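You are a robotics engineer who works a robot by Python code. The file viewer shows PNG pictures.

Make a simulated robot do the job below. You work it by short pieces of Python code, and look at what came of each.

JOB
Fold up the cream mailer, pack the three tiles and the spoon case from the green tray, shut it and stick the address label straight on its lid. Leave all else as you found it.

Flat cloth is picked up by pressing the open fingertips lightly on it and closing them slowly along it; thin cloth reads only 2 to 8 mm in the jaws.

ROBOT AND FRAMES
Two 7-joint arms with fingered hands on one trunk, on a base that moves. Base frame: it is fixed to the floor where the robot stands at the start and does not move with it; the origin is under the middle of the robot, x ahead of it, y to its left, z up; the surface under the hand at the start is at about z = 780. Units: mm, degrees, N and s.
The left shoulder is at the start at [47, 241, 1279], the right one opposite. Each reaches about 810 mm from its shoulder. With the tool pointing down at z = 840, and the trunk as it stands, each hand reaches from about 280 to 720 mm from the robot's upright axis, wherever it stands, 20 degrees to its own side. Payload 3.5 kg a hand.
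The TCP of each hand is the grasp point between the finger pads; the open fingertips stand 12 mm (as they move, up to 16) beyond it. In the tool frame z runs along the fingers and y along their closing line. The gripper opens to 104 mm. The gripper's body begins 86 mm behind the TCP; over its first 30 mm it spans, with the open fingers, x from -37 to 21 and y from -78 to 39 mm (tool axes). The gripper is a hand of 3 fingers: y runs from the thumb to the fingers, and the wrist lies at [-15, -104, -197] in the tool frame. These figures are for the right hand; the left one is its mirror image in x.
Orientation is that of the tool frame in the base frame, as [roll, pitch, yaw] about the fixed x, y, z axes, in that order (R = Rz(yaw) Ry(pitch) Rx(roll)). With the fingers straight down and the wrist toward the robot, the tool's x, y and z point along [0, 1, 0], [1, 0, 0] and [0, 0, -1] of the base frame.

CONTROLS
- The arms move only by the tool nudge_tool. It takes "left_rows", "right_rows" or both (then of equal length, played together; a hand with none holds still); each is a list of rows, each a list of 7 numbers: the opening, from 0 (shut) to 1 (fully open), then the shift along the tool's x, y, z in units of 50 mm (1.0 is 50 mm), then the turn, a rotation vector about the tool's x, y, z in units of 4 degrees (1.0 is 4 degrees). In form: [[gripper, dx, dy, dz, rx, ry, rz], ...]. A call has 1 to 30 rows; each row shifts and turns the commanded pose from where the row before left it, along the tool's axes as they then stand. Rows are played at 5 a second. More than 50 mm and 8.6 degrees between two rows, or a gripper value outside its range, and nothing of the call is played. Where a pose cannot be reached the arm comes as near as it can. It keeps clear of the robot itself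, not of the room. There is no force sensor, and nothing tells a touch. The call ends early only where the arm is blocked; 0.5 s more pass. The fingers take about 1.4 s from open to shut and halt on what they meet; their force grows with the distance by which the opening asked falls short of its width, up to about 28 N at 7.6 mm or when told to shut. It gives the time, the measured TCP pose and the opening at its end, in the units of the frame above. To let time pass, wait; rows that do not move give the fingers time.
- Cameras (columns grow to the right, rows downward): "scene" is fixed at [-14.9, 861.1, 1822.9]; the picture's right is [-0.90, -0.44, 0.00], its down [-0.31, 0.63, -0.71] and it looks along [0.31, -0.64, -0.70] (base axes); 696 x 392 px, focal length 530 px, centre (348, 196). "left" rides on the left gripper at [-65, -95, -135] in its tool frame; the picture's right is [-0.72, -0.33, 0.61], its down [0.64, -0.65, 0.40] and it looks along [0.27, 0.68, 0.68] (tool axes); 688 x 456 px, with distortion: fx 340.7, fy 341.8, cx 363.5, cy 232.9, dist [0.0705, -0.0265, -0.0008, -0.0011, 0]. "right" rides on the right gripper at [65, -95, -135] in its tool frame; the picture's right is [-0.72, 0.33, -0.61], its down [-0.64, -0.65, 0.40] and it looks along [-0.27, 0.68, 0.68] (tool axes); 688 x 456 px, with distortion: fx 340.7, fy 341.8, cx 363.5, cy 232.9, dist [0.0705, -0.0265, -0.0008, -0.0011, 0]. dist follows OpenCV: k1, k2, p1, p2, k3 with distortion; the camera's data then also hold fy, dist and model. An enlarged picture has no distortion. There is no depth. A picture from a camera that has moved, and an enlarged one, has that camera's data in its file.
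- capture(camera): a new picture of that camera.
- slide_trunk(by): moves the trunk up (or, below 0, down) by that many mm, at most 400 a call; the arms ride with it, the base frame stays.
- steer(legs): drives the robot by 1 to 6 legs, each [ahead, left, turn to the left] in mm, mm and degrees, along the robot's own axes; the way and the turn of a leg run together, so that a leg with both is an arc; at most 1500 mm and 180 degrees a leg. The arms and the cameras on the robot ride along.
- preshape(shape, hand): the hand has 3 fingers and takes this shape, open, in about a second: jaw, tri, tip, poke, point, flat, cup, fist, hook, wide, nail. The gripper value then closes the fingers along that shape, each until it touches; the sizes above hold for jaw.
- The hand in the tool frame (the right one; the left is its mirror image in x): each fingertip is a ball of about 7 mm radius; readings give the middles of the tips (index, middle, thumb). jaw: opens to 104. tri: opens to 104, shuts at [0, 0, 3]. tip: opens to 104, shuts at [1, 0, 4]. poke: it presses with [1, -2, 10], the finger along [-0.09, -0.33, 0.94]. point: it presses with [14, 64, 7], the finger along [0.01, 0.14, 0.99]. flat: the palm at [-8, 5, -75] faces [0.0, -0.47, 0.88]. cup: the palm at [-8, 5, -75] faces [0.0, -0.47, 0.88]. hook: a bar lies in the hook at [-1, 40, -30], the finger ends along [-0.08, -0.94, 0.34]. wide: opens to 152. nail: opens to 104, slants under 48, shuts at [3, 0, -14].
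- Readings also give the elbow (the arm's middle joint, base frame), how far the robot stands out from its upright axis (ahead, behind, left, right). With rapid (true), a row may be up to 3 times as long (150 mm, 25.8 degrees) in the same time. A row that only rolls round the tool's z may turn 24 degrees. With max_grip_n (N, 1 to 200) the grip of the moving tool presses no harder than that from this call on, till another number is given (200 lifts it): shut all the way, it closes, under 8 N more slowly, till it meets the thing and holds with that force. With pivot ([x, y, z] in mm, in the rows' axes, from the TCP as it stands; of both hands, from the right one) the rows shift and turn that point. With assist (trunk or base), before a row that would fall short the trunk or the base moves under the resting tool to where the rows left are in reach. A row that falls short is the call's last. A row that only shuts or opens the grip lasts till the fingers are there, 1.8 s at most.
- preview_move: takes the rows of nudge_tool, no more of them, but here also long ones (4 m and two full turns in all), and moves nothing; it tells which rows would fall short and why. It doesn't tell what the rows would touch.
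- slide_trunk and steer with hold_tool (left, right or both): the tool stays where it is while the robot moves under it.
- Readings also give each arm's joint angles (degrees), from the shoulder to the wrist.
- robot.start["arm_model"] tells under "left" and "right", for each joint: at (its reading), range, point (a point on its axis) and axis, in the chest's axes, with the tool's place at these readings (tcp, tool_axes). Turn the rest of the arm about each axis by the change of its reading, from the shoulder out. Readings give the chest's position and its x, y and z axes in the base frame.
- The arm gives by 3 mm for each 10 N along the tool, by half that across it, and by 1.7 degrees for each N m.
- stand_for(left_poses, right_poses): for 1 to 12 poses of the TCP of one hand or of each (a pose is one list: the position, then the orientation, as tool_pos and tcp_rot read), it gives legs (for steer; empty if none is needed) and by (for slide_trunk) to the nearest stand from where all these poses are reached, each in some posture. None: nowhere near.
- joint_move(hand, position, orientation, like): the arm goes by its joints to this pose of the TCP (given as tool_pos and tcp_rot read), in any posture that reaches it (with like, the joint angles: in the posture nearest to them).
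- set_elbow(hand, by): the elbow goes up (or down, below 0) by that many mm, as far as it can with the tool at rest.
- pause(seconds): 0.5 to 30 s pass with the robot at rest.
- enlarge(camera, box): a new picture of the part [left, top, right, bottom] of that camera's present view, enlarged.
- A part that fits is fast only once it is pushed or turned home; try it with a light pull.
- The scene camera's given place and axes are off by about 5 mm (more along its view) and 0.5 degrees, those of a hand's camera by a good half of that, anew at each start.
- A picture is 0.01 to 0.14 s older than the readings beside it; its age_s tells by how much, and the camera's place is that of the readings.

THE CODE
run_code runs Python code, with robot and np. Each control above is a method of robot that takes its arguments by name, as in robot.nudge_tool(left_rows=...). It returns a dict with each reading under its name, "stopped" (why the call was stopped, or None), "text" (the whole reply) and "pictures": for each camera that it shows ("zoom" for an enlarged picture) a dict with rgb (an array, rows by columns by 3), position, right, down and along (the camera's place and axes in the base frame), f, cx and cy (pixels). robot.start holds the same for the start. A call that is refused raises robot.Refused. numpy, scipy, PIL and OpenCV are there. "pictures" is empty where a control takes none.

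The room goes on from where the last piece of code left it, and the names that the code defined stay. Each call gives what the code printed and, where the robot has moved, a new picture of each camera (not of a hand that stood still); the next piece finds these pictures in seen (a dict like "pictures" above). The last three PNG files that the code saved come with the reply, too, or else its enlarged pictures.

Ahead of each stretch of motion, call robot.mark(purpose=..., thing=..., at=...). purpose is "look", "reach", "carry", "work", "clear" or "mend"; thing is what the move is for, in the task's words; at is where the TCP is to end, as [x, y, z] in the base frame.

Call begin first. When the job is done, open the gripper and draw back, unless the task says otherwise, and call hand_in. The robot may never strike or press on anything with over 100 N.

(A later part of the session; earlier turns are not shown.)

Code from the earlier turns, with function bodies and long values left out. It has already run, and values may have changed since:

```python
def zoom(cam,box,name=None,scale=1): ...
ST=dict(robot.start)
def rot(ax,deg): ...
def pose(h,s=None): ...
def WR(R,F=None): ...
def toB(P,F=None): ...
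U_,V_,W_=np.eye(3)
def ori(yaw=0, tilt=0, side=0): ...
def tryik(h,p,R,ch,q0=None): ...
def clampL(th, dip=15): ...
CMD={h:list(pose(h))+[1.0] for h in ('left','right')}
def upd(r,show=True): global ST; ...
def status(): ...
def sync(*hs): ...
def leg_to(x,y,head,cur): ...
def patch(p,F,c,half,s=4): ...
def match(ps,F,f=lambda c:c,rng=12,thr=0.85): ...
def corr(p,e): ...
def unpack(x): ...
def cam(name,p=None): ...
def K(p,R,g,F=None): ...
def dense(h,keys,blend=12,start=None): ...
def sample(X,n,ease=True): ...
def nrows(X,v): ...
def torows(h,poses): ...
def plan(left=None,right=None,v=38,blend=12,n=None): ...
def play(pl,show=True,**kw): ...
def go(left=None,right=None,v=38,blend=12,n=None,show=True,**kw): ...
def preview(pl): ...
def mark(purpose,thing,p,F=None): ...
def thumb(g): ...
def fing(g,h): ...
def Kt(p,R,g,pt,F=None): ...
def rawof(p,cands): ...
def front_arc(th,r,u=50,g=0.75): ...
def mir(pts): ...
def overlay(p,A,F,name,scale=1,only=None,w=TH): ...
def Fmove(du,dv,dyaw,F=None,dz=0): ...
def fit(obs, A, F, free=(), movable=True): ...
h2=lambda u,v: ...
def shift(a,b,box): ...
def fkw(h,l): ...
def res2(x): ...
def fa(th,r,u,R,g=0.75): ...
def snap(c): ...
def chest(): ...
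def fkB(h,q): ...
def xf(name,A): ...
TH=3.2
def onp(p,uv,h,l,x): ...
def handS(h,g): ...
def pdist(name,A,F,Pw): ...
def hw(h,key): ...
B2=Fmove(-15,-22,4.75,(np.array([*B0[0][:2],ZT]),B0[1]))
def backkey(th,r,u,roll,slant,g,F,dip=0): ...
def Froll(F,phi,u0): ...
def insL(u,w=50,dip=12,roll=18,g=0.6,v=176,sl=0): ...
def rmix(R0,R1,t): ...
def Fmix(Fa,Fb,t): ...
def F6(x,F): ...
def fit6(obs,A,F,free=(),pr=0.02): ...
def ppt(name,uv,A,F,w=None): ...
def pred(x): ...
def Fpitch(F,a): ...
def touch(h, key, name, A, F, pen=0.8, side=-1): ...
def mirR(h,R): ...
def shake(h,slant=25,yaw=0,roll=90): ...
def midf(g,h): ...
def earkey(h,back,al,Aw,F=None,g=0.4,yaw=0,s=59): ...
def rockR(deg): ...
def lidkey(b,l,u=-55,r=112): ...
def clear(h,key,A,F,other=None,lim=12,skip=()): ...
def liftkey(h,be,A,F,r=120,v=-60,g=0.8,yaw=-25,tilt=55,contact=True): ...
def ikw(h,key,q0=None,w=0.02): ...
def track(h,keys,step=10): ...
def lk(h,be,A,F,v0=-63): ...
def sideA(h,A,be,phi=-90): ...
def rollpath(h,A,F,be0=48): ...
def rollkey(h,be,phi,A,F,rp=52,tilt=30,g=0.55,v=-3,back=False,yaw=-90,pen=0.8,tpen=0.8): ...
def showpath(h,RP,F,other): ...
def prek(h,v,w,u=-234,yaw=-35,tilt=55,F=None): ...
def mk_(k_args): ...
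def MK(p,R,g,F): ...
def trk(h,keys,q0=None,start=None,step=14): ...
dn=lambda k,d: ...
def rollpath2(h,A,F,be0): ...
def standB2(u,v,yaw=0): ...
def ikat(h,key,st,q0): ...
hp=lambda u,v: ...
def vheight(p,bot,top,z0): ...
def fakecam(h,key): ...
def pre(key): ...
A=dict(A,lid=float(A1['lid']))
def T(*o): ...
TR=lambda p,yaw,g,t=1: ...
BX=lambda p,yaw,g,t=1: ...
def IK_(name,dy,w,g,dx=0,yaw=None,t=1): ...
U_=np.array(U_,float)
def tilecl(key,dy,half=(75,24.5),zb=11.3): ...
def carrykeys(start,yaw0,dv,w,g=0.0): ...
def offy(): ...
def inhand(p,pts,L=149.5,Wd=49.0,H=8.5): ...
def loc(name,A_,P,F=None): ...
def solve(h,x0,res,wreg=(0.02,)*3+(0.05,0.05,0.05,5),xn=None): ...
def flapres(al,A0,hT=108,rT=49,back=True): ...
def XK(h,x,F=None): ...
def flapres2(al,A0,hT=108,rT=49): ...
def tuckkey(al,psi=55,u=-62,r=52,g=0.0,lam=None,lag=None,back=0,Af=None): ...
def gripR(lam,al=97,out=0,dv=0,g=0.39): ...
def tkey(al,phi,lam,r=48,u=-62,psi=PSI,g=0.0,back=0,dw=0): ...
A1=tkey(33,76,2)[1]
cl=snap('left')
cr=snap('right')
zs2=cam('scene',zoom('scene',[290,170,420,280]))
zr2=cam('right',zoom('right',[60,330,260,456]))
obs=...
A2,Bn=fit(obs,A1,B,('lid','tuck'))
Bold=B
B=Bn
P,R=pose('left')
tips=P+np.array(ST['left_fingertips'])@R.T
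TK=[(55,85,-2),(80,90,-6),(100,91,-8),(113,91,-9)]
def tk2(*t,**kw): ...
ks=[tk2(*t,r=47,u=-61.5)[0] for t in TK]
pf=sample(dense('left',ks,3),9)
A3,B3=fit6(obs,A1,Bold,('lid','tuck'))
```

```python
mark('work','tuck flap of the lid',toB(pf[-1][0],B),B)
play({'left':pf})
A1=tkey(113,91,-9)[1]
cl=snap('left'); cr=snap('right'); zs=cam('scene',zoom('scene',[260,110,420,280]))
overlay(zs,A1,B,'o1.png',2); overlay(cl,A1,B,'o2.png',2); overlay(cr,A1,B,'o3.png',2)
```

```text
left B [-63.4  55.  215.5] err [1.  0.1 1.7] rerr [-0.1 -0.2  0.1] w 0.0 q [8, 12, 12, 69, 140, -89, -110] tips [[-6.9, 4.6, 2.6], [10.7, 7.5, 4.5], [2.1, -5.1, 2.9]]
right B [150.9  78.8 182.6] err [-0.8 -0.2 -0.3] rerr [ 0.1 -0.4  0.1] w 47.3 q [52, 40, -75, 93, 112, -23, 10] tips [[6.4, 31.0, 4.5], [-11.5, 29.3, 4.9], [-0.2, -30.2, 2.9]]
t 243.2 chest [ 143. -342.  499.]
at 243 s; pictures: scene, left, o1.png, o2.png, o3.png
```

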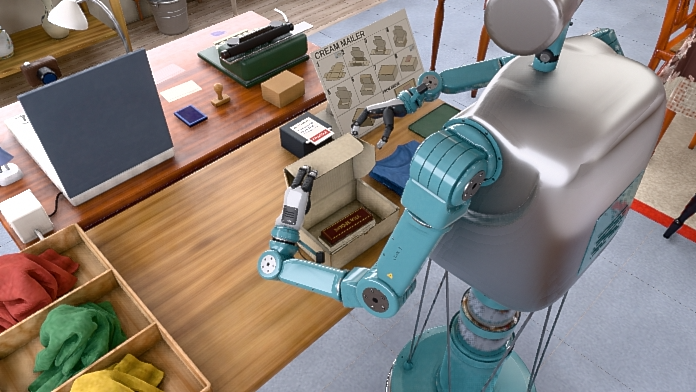

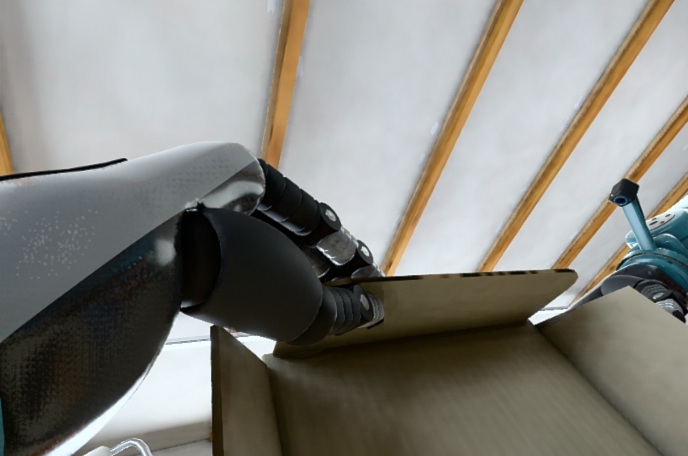

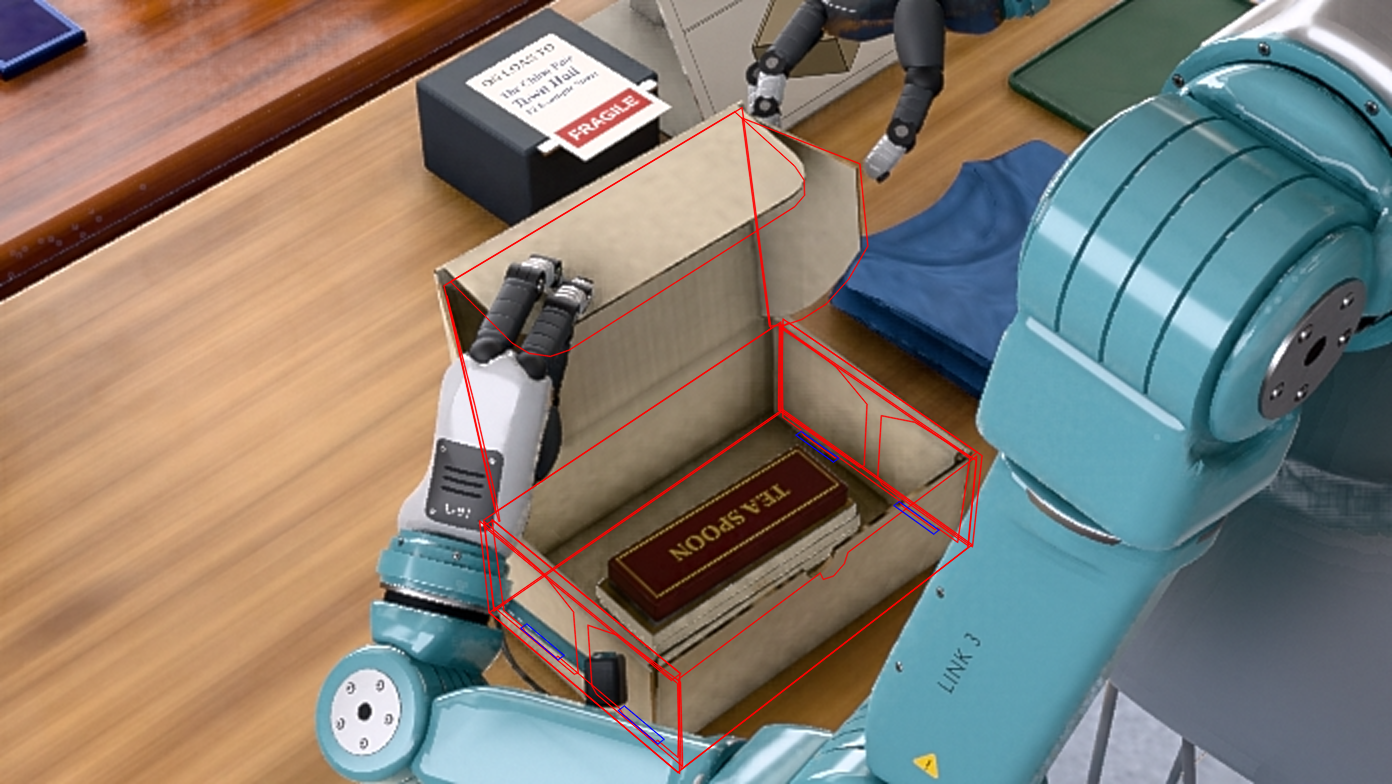

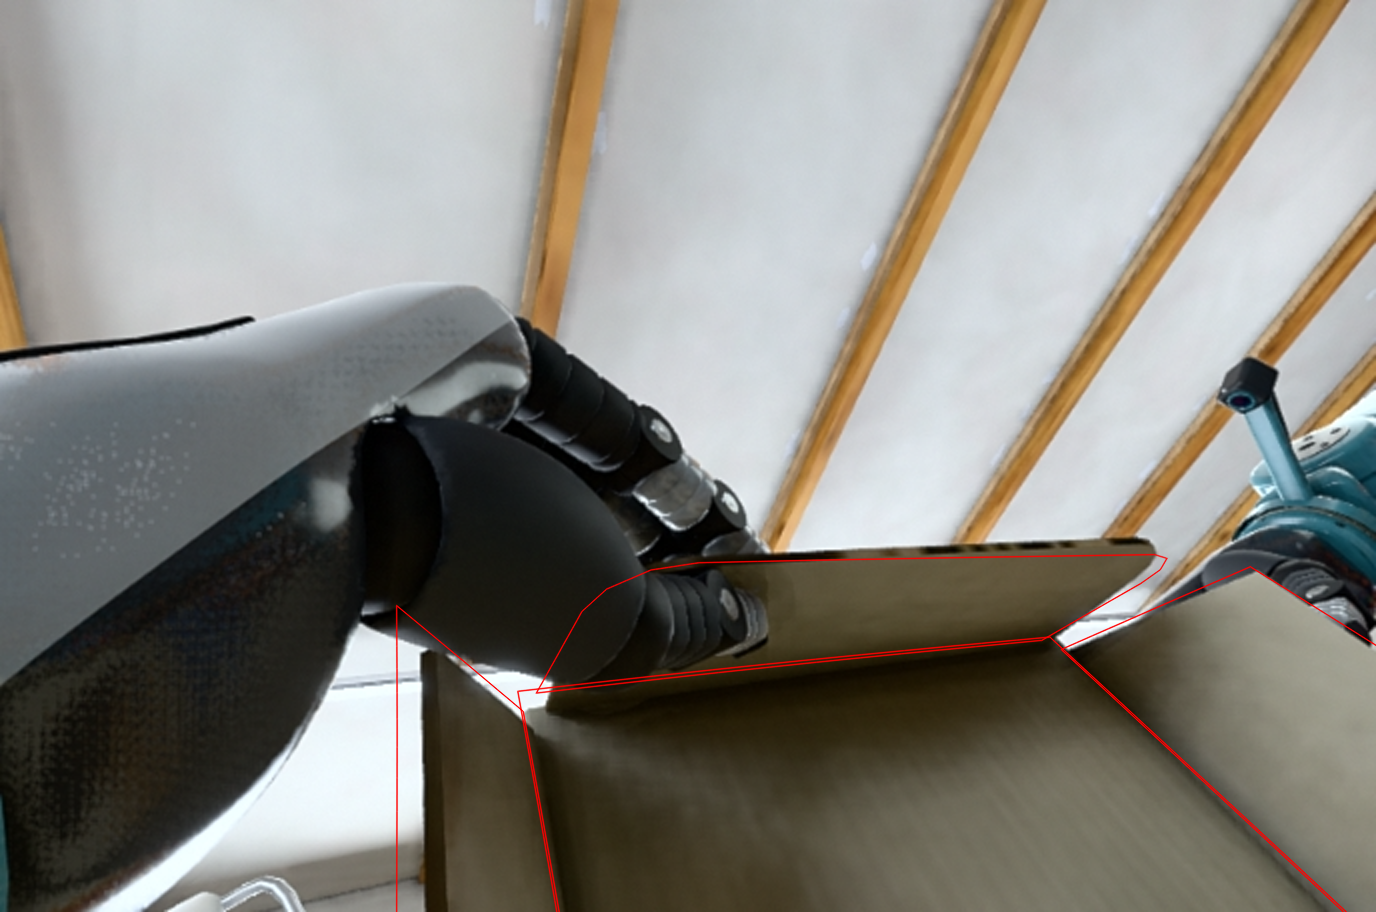

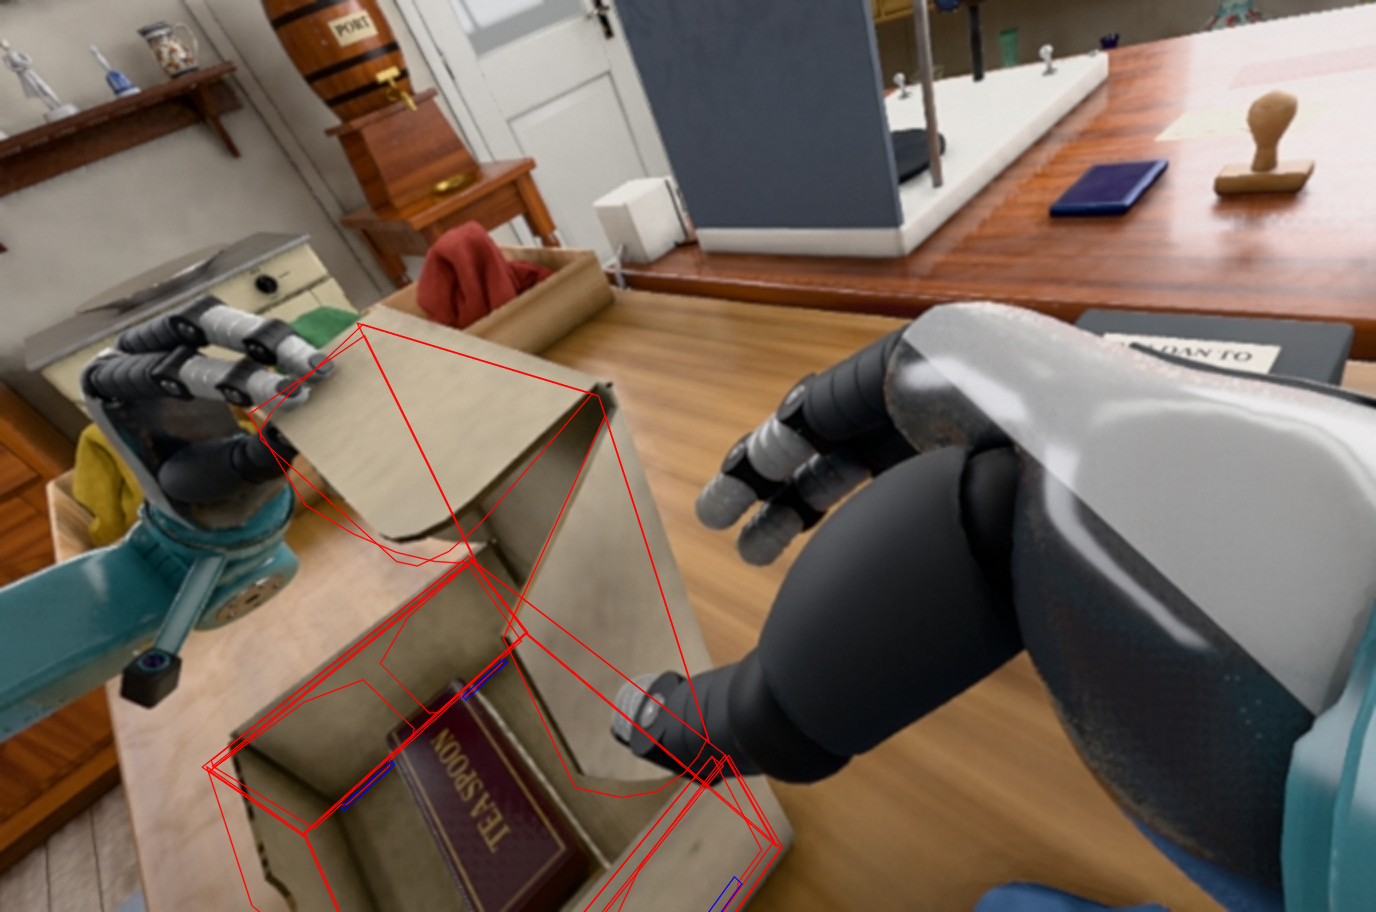

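```python
obs=[(cr,'front',(-112.8,-151.45),h2(235,742)),(cr,'base',(-112.8,-76.7),h2(335,807)),(cr,'front',(-10.5,-151.45),h2(275,880)),
     (zs,'front',(112.8,-151.45),h2(962,460)),(zs,'front',(-112.8,-151.45),h2(655,668)),(zs,'front',(-10.5,-151.45),h2(808,572)),(zs,'base',(112.8,76.7),h2(775,418)),
     (cl,'lid',(-104.6,300.4),h2(524,712)),(cl,'lid',(104.6,300.4),h2(1058,641)),(cl,'tuck',(79.7,368.4),h2(1140,550)),(cr,'lid',(104.6,300.4),h2(606,386)),
     (zs,'lid',(-104.6,300.4),h2(440,271)),(zs,'lid',(104.6,300.4),h2(742,107)),(cr,'tuck',(79.7,368.4),h2(385,540)),(zs,'tuck',(79.7,368.4),h2(790,197)),
     (cl,'flapL',(-169.8,270.8),h2(437,655)),(cl,'flapR',(169.8,270.8),h2(1259,573)),(zs,'flapR',(169.8,270.8),h2(856,166)),(zs,'flapR',(169.8,216.6),h2(861,250))]
A2,Bn=fit(obs,A1,B,('lid','tuck','flapL','flapR'))
overlay(zs,A2,Bn,'o1.png',2); overlay(cl,A2,Bn,'o2.png',2); overlay(cr,A2,Bn,'o3.png',2)
print(toB(Bn[0],B2).round(1), np.degrees(np.arctan2(*(B2[1].T@Bn[1])[[1,0],0])))
P,R=pose('left'); tips=P+np.array(ST['left_fingertips'])@R.T
print((loc('tuck',A2,tips,Bn)-[0,300.4,TH/2]).round(1))
```

```text
shift [-1.   9.  -2.7] {'lid': np.float64(-7.9), 'tuck': np.float64(107.6), 'flapL': np.float64(65.2), 'flapR': np.float64(64.4)} res mm [2.7 6.3 2.8 2.7 1.5 4.7 7.3 0.3 3.  1.8 2.4 2.3 2.8 2.2 1.5 3.3 4.7 1.4
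 2.6]
[118.5  76.7   0. ] -3.1119986914846414
[[-58.7  61.2  -4.5]
 [-66.3  45.   -5.1]
 [-63.1  54.9   6.2]]
at 243 s; pictures: o1.png, o2.png, o3.png
```

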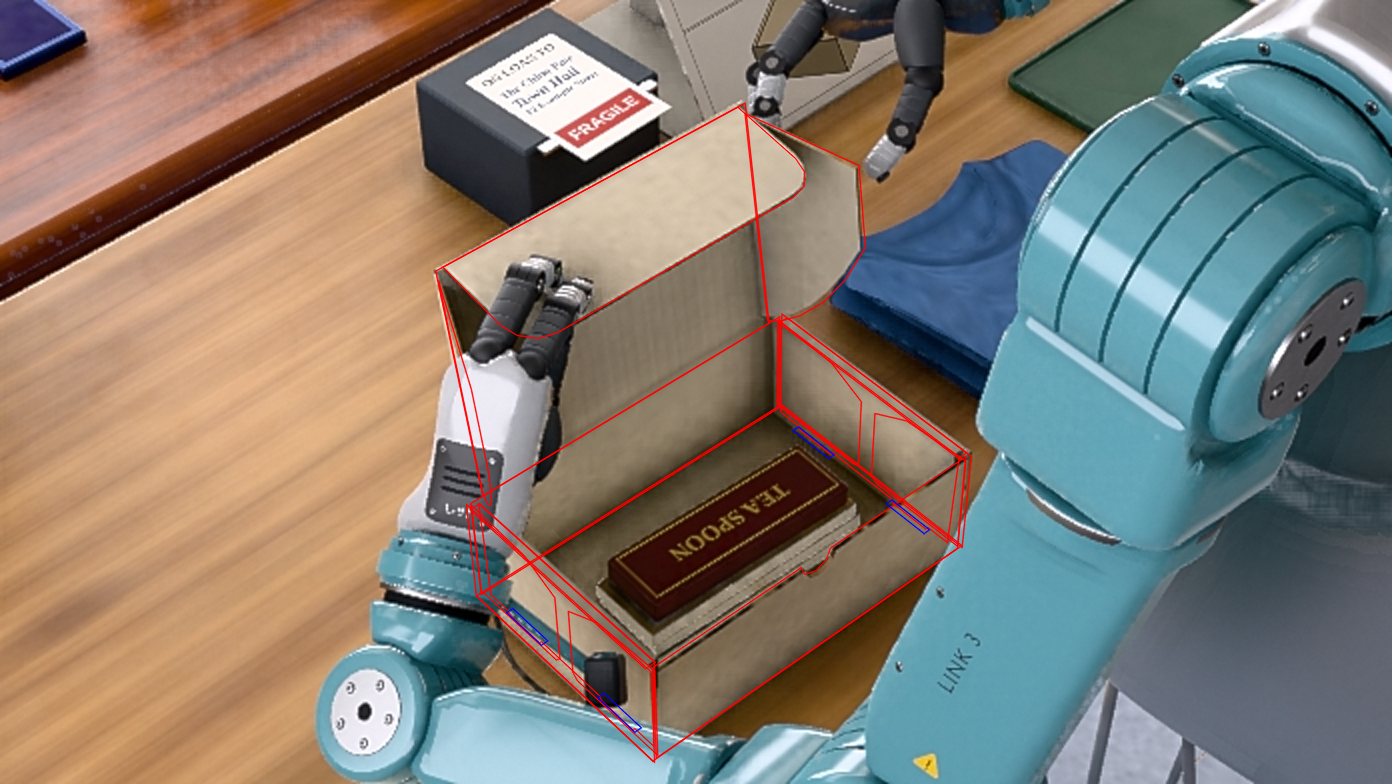

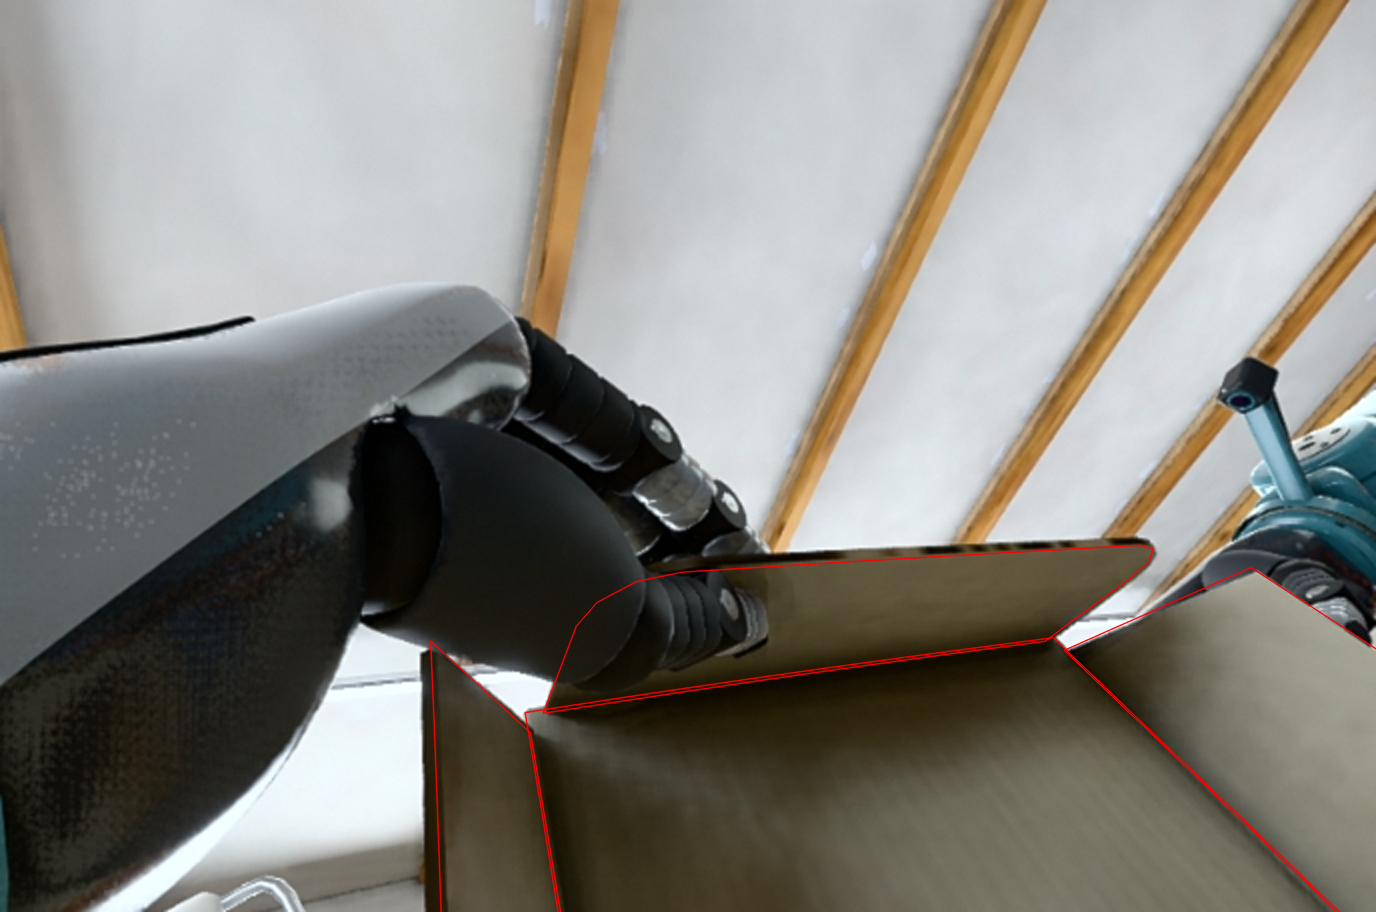

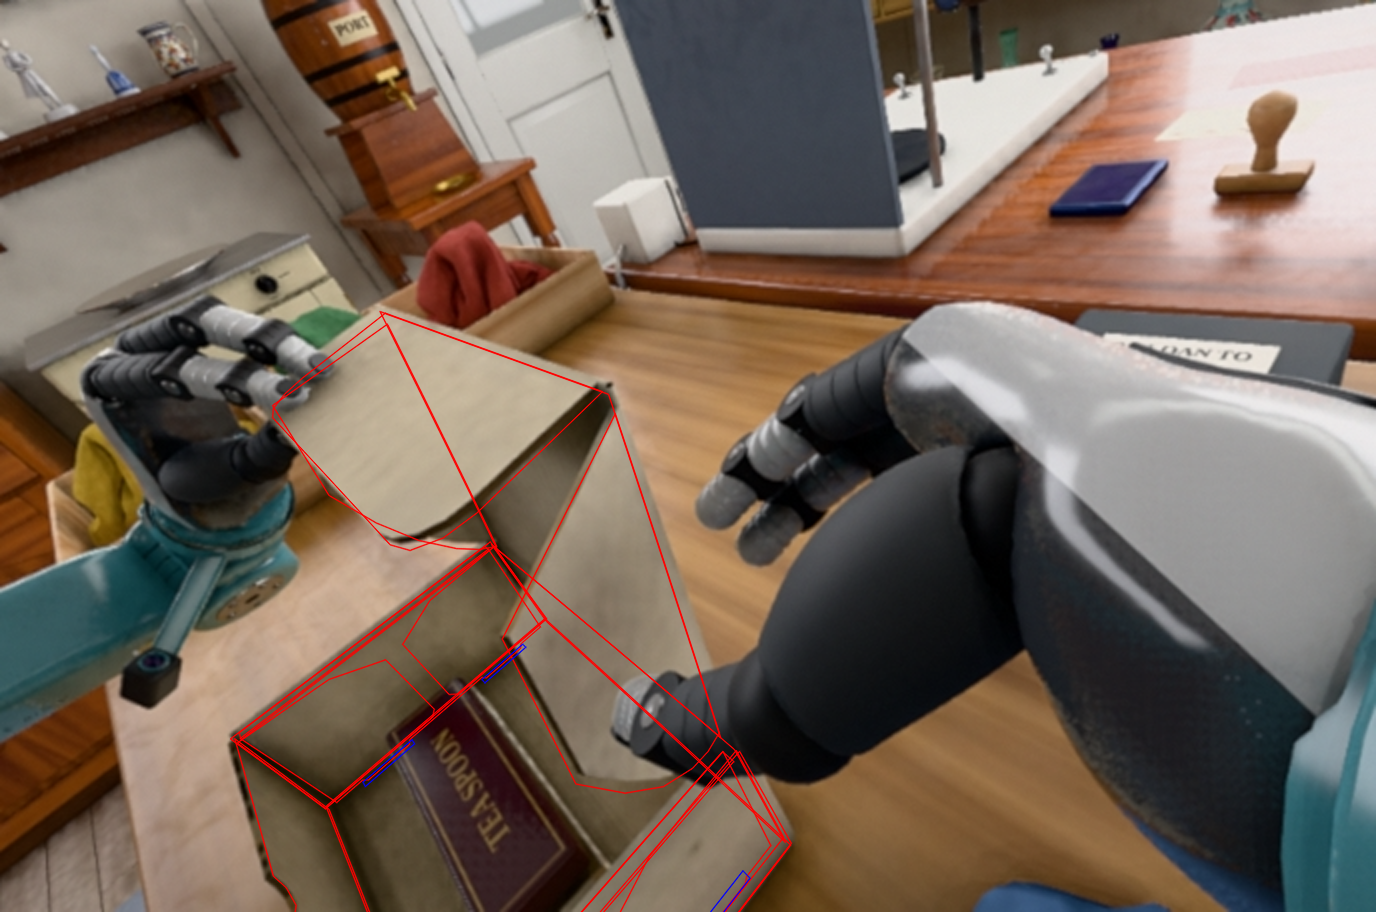

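```python
B=Bn; A['lid']=-1.6
A65=dict(A,flapL=64,flapR=64,tuck=70)
def grip(h,lam,al=97,out=0,dv=0,g=0.39,rT=40,hT=105):
    R=rot(W_,-23)@ori(0,0,-60); Ah=dict(A,lid=0.6,flapL=al,flapR=al)
    th=toB(ppt('flapL',(-104.6-rT,151+hT),Ah,B,-7.0),B)+[-out,dv,0]
    p=th-R@thumb(g); c=np.array([0,76.7,76.6]); Q=rot(U_,lam)
    p=c+Q@(p-c); return K((p[0] if h=='left' else -p[0],p[1],p[2]),mirR(h,Q@R),g,B)
A60=A65
P0,R0,_=CMD['left']; print(toB(P0,B).round(1))
k1=tkey(90,85,-5,r=54,u=-62.5,g=0.04)[0]; k2=tkey(72,76,-2,r=56,u=-63,g=0.22)[0]
k3=tkey(70,66,-2,r=86,u=-88,g=0.3)[0]
k4=K((-150,8,245),rot(U_,38)@rot(W_,-10)@ori(0,0,-61),0.39,B)
k5=K((-172,55,205),rot(U_,12)@rot(W_,-20)@ori(0,0,-60),0.39,B)
kw_=grip('left',0,out=48,dv=12)
Lk=[k1,k2,k3,k4,k5,kw_]
XL=dense('left',Lk,6); pL=sample(XL,nrows(XL,34))
for a in pL: print(toB(a[0],B).round(),round(a[2],2),clear('left',a,A65,B,lim=10))
print(trk('left',Lk+[grip('left',l) for l in (0,28,55)])[::5].round())
kR=grip('right',0,out=48,dv=12); print(toB(kR[0],B).round(),toB(CMD['right'][0],B).round())
for lam in (0,25,55):
    A_=dict(A,lid=lam+0.6,tuck=70,flapL=97,flapR=97); print(lam,toB(grip('left',lam)[0],B).round(),clear('left',grip('left',lam),A_,B,grip('right',lam),lim=14))
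preview({'left':pL})
```

```text
[-65.5  42.9 213.8]
[-66.  42. 218.] 0.01 fing-tuck:-8 ftip-tuck:4 thumb-flapL:4
[-65.  37. 230.] 0.04 fing-tuck:-7 ftip-tuck:-6 thumb-flapL:8
[-66.  33. 241.] 0.15 ftip-tuck:0 fing-tuck:4
[-73.  23. 251.] 0.24 
[-89.   6. 259.] 0.29 
[-102.    5.  257.] 0.32 
[-115.    6.  254.] 0.34 
[-128.    6.  251.] 0.36 
[-141.    7.  247.] 0.38 
[-151.   11.  243.] 0.39 
[-156.   22.  233.] 0.39 
[-161.   33.  224.] 0.39 
[-167.   43.  215.] 0.39 
[-171.   54.  206.] 0.39 
[-161.   65.  194.] 0.39 
[-151.   72.  186.] 0.39 
[-148.   75.  183.] 0.39 
[[   7.   13.   12.   72.  140.  -87. -106.    0.    0.]
 [  -1.   17.   12.   89.  139.  -73.  -89.    0.    0.]
 [ -10.   25.   15.   99.  139.  -63.  -73.    0.    0.]
 [ -11.   36.   14.  100.  137.  -59.  -60.    0.    0.]
 [  -8.   47.    9.   96.  135.  -59.  -48.    0.    0.]
 [   7.   53.   -4.   85.  131.  -64.  -37.    0.    0.]
 [  24.   51.  -18.   71.  123.  -73.  -27.    0.    0.]
 [  29.   47.  -25.   71.  118.  -72.  -18.    0.    0.]
 [  18.   48.  -19.   82.  120.  -64.  -25.    0.    0.]
 [   6.   46.  -10.   88.  123.  -61.  -42.    0.    0.]
 [  -2.   41.   -3.   88.  126.  -63.  -62.    0.    0.]
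 [  -5.   34.    3.   84.  129.  -69.  -81.    0.    0.]]
[148.  75. 183.] [149.  77. 183.]
0 [-100.   63.  183.] ftip-lid:-2 ttip-flapL:-1 fing-lid:5 thumb-flapL:8 ftip-flapL:10
25 [-100.   19.  167.] ftip-lid:-2 ttip-flapL:-1 fing-lid:5 thumb-flapL:8 ftip-flapL:10
55 [-100.  -18.  126.] ftip-lid:-1 ttip-flapL:-1 fing-lid:5 thumb-flapL:8 ftip-flapL:10
17 every row is in reach
left fingertips at the last pose, as now bent (base frame): [[518.0, 135.0, 969.0], [525.0, 139.0, 953.0], [514.0, 146.0, 961.0]]
at 243 s; pictures: scene
```

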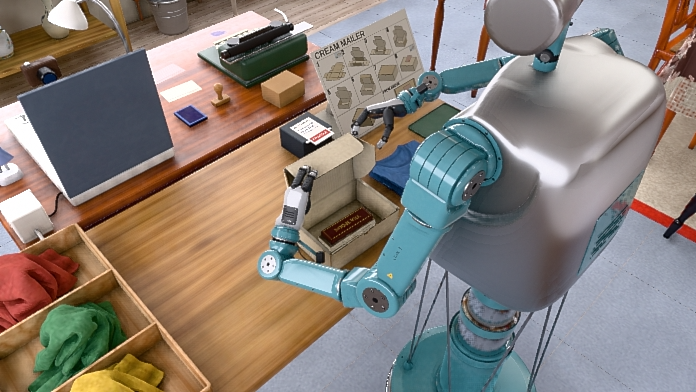

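```python
k1=tkey(93,85,-5,r=54,u=-62.5,g=0.15)[0]; k2=tkey(76,77,-2,r=56,u=-63,g=0.26)[0]
p1=sample(dense('left',[k1,k2],3),4,False)
XL=dense('left',[k3,k4,k5,kw_],7,start=k2); p2=sample(XL,nrows(XL,33)); pL=p1+p2
n=len(pL); pR=[tuple(CMD['right'])]*(n-4)+sample(dense('right',[kR],0),4)
mark('reach','side flaps of the lid',toB(kw_[0],B),B)
play({'left':pL,'right':pR})
cl=snap('left'); cr=snap('right'); zs=cam('scene',zoom('scene',[260,110,420,280]))
overlay(zs,A65,B,'o1.png',2); overlay(cl,A65,B,'o2.png',2); overlay(cr,A65,B,'o3.png',2)
```

```text
left B [-147.    75.7  183.3] err [1.2 0.7 0.4] rerr [ 0.  -0.   0.1] w 39.7 q [33, 47, -26, 63, 120, -76, -22] tips [[-6.0, 27.1, 4.1], [10.5, 27.3, 3.5], [-0.3, -28.4, 2.6]]
right B [147.2  74.9 182.9] err [-1.  -0.2 -0. ] rerr [-0.1  0.2  0.1] w 41.3 q [54, 41, -78, 96, 108, -17, 17] tips [[6.4, 26.4, 4.0], [-11.2, 27.4, 3.8], [0.5, -28.1, 2.7]]
t 248.1 chest [ 160. -345.  501.]
at 248 s; pictures: scene, right, left, o1.png, o2.png, o3.png
```

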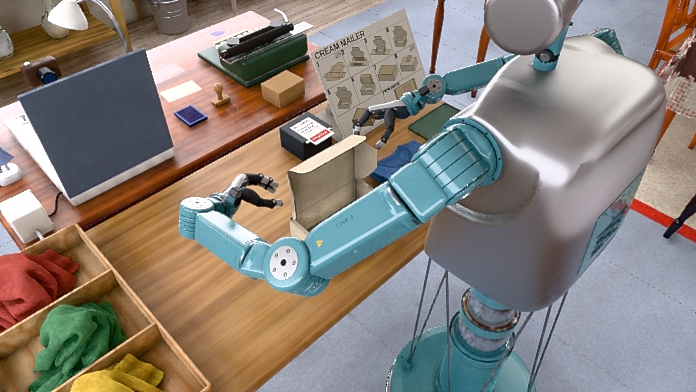

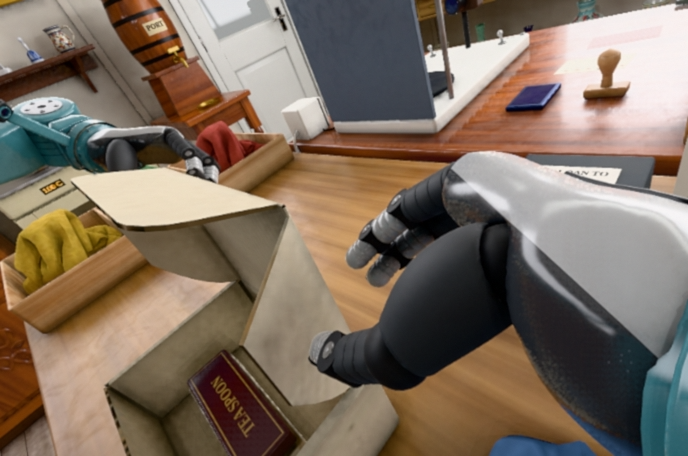

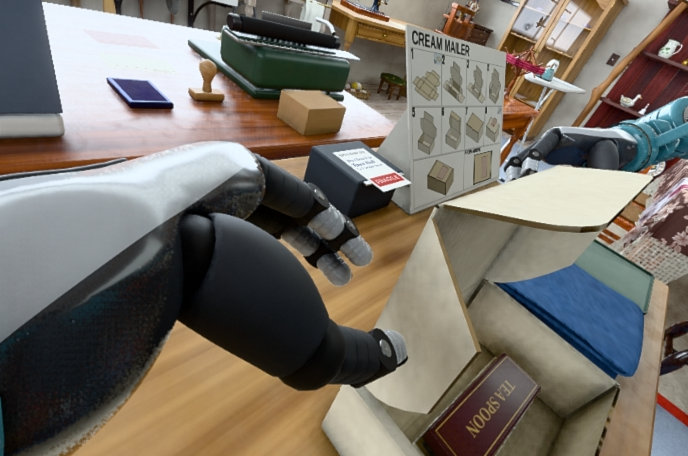

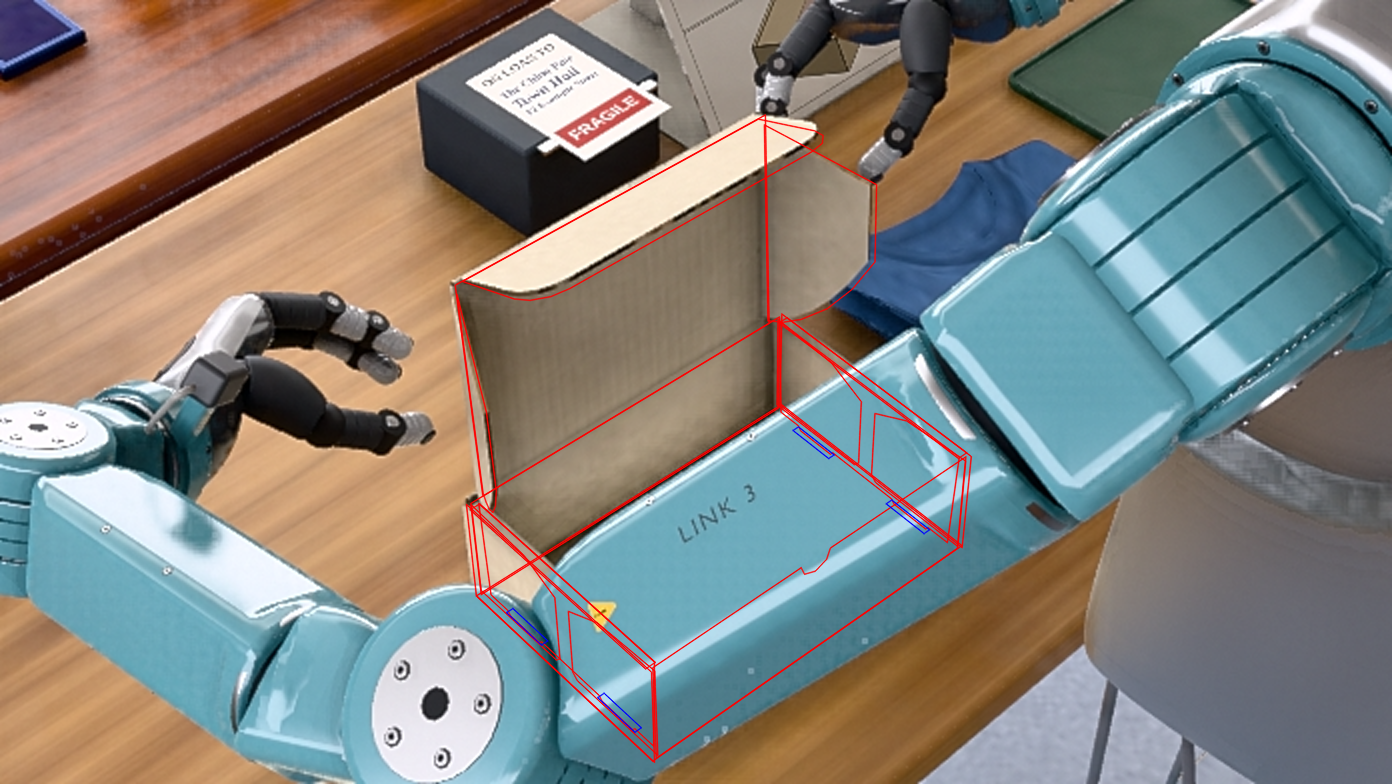

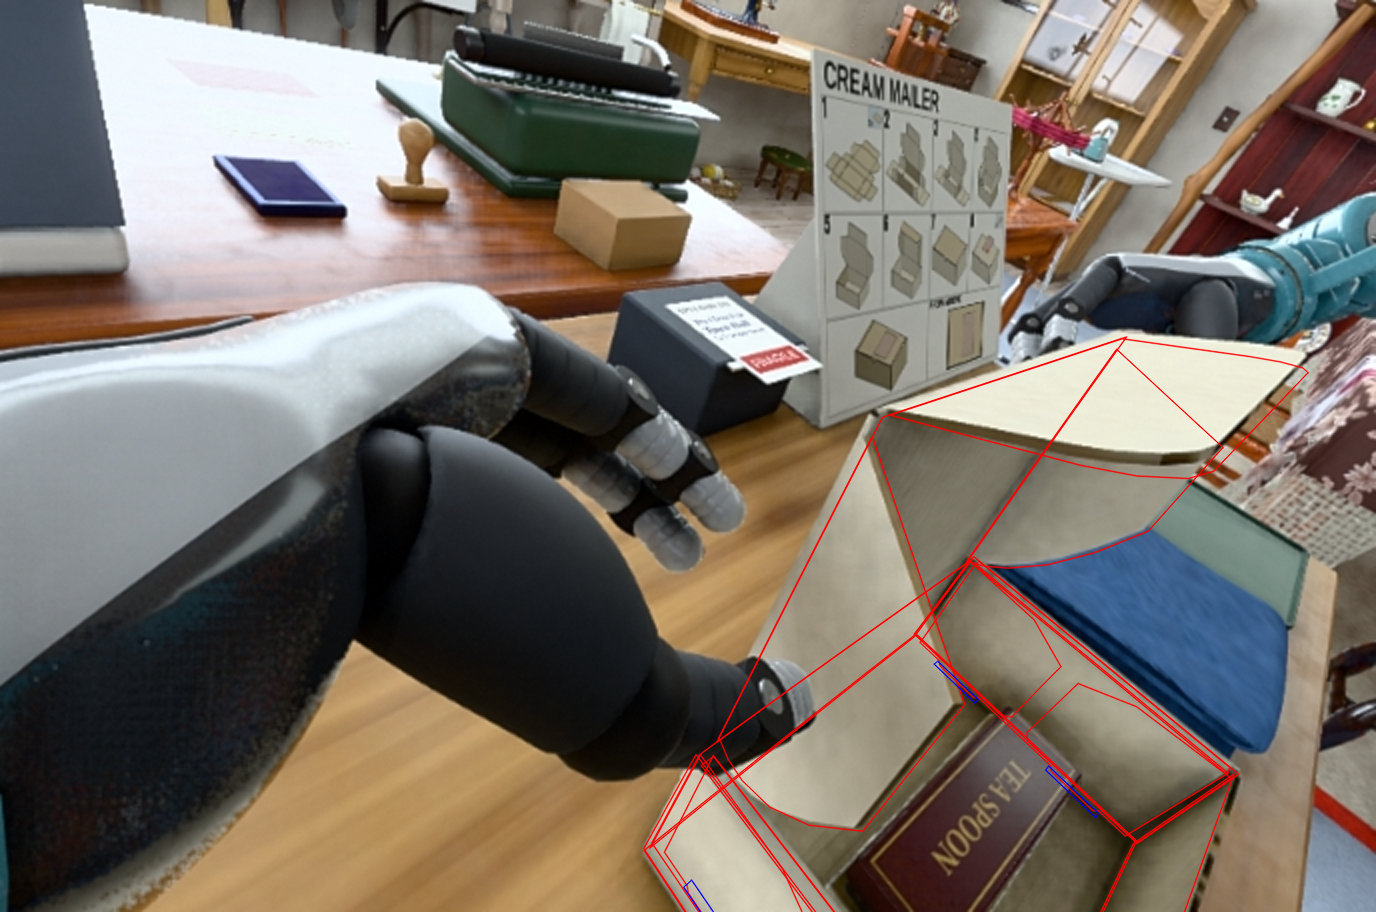

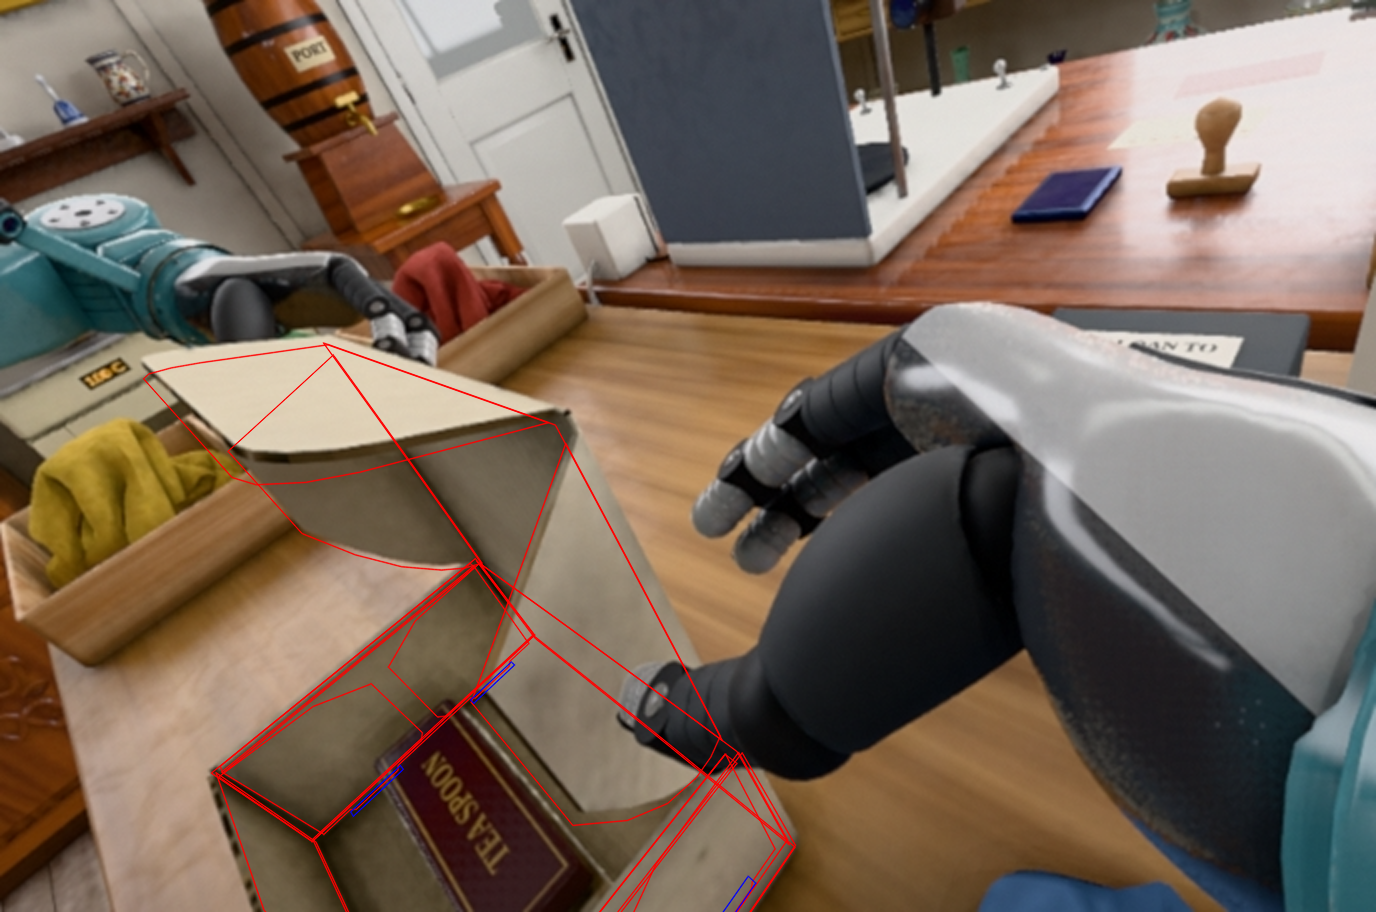

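```python
zlab3=cam('left',zoom('left',[310,130,430,220])); zcard3=cam('left',zoom('left',[415,135,515,205]))
pl={}
for h in ('left','right'):
    ks=[grip(h,0,al=62,dv=4),grip(h,0,al=80,dv=1),grip(h,0,al=98)]+[grip(h,l,al=98) for l in (6,12,18,24)]
    p1=sample(dense(h,ks[:3],2),5); p2=sample(dense(h,ks[3:],2,start=ks[2]),6); pl[h]=p1+p2
for a in pl['left']: print(toB(a[0],B).round(1))
preview(pl)
mark('work','lid of the mailer',toB(pl['right'][-1][0],B),B)
play(pl)
A1=dict(A,lid=24.6,tuck=65,flapL=97,flapR=97)
cl=snap('left'); cr=snap('right'); zs=cam('scene',zoom('scene',[260,110,420,280]))
overlay(zs,A1,B,'o1.png',2); overlay(cl,A1,B,'o2.png',2); overlay(cr,A1,B,'o3.png',2)
```

```text
[-143.1   75.5  182.9]
[-129.    76.6  182.9]
[-116.    70.9  182.9]
[-104.2   64.6  182.9]
[-99.5  63.  182.9]
[-99.5  60.1 182.4]
[-99.5  51.4 180.7]
[-99.5  41.1 177.7]
[-99.5  31.4 173.7]
[-99.5  23.6 169.6]
[-99.5  21.  168.2]
11 every row is in reach
left fingertips at the last pose, as now bent (base frame): [[462.0, 96.0, 962.0], [474.0, 99.0, 950.0], [432.0, 135.0, 937.0]]
right fingertips at the last pose, as now bent (base frame): [[399.0, -56.0, 960.0], [405.0, -67.0, 948.0], [350.0, -63.0, 936.0]]
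left B [-98.9  21.4 168.5] err [0.6 0.4 0.3] rerr [ 0.   0.1 -0.1] w 40.1 q [7, 48, -13, 88, 126, -59, -44] tips [[-6.0, 28.2, 3.3], [10.5, 27.3, 3.5], [-1.4, -28.3, 2.9]]
right B [ 99.   22.8 167.3] err [-0.5  1.9 -0.9] rerr [-0.1 -0.4 -0.1] w 42.1 q [32, 36, -66, 107, 35, -11, 52] tips [[6.2, 27.7, 3.2], [-11.2, 27.4, 3.8], [0.0, -28.0, 2.4]]
t 250.8 chest [ 160. -345.  500.]
at 251 s; pictures: scene, right, left, o1.png, o2.png, o3.png
```

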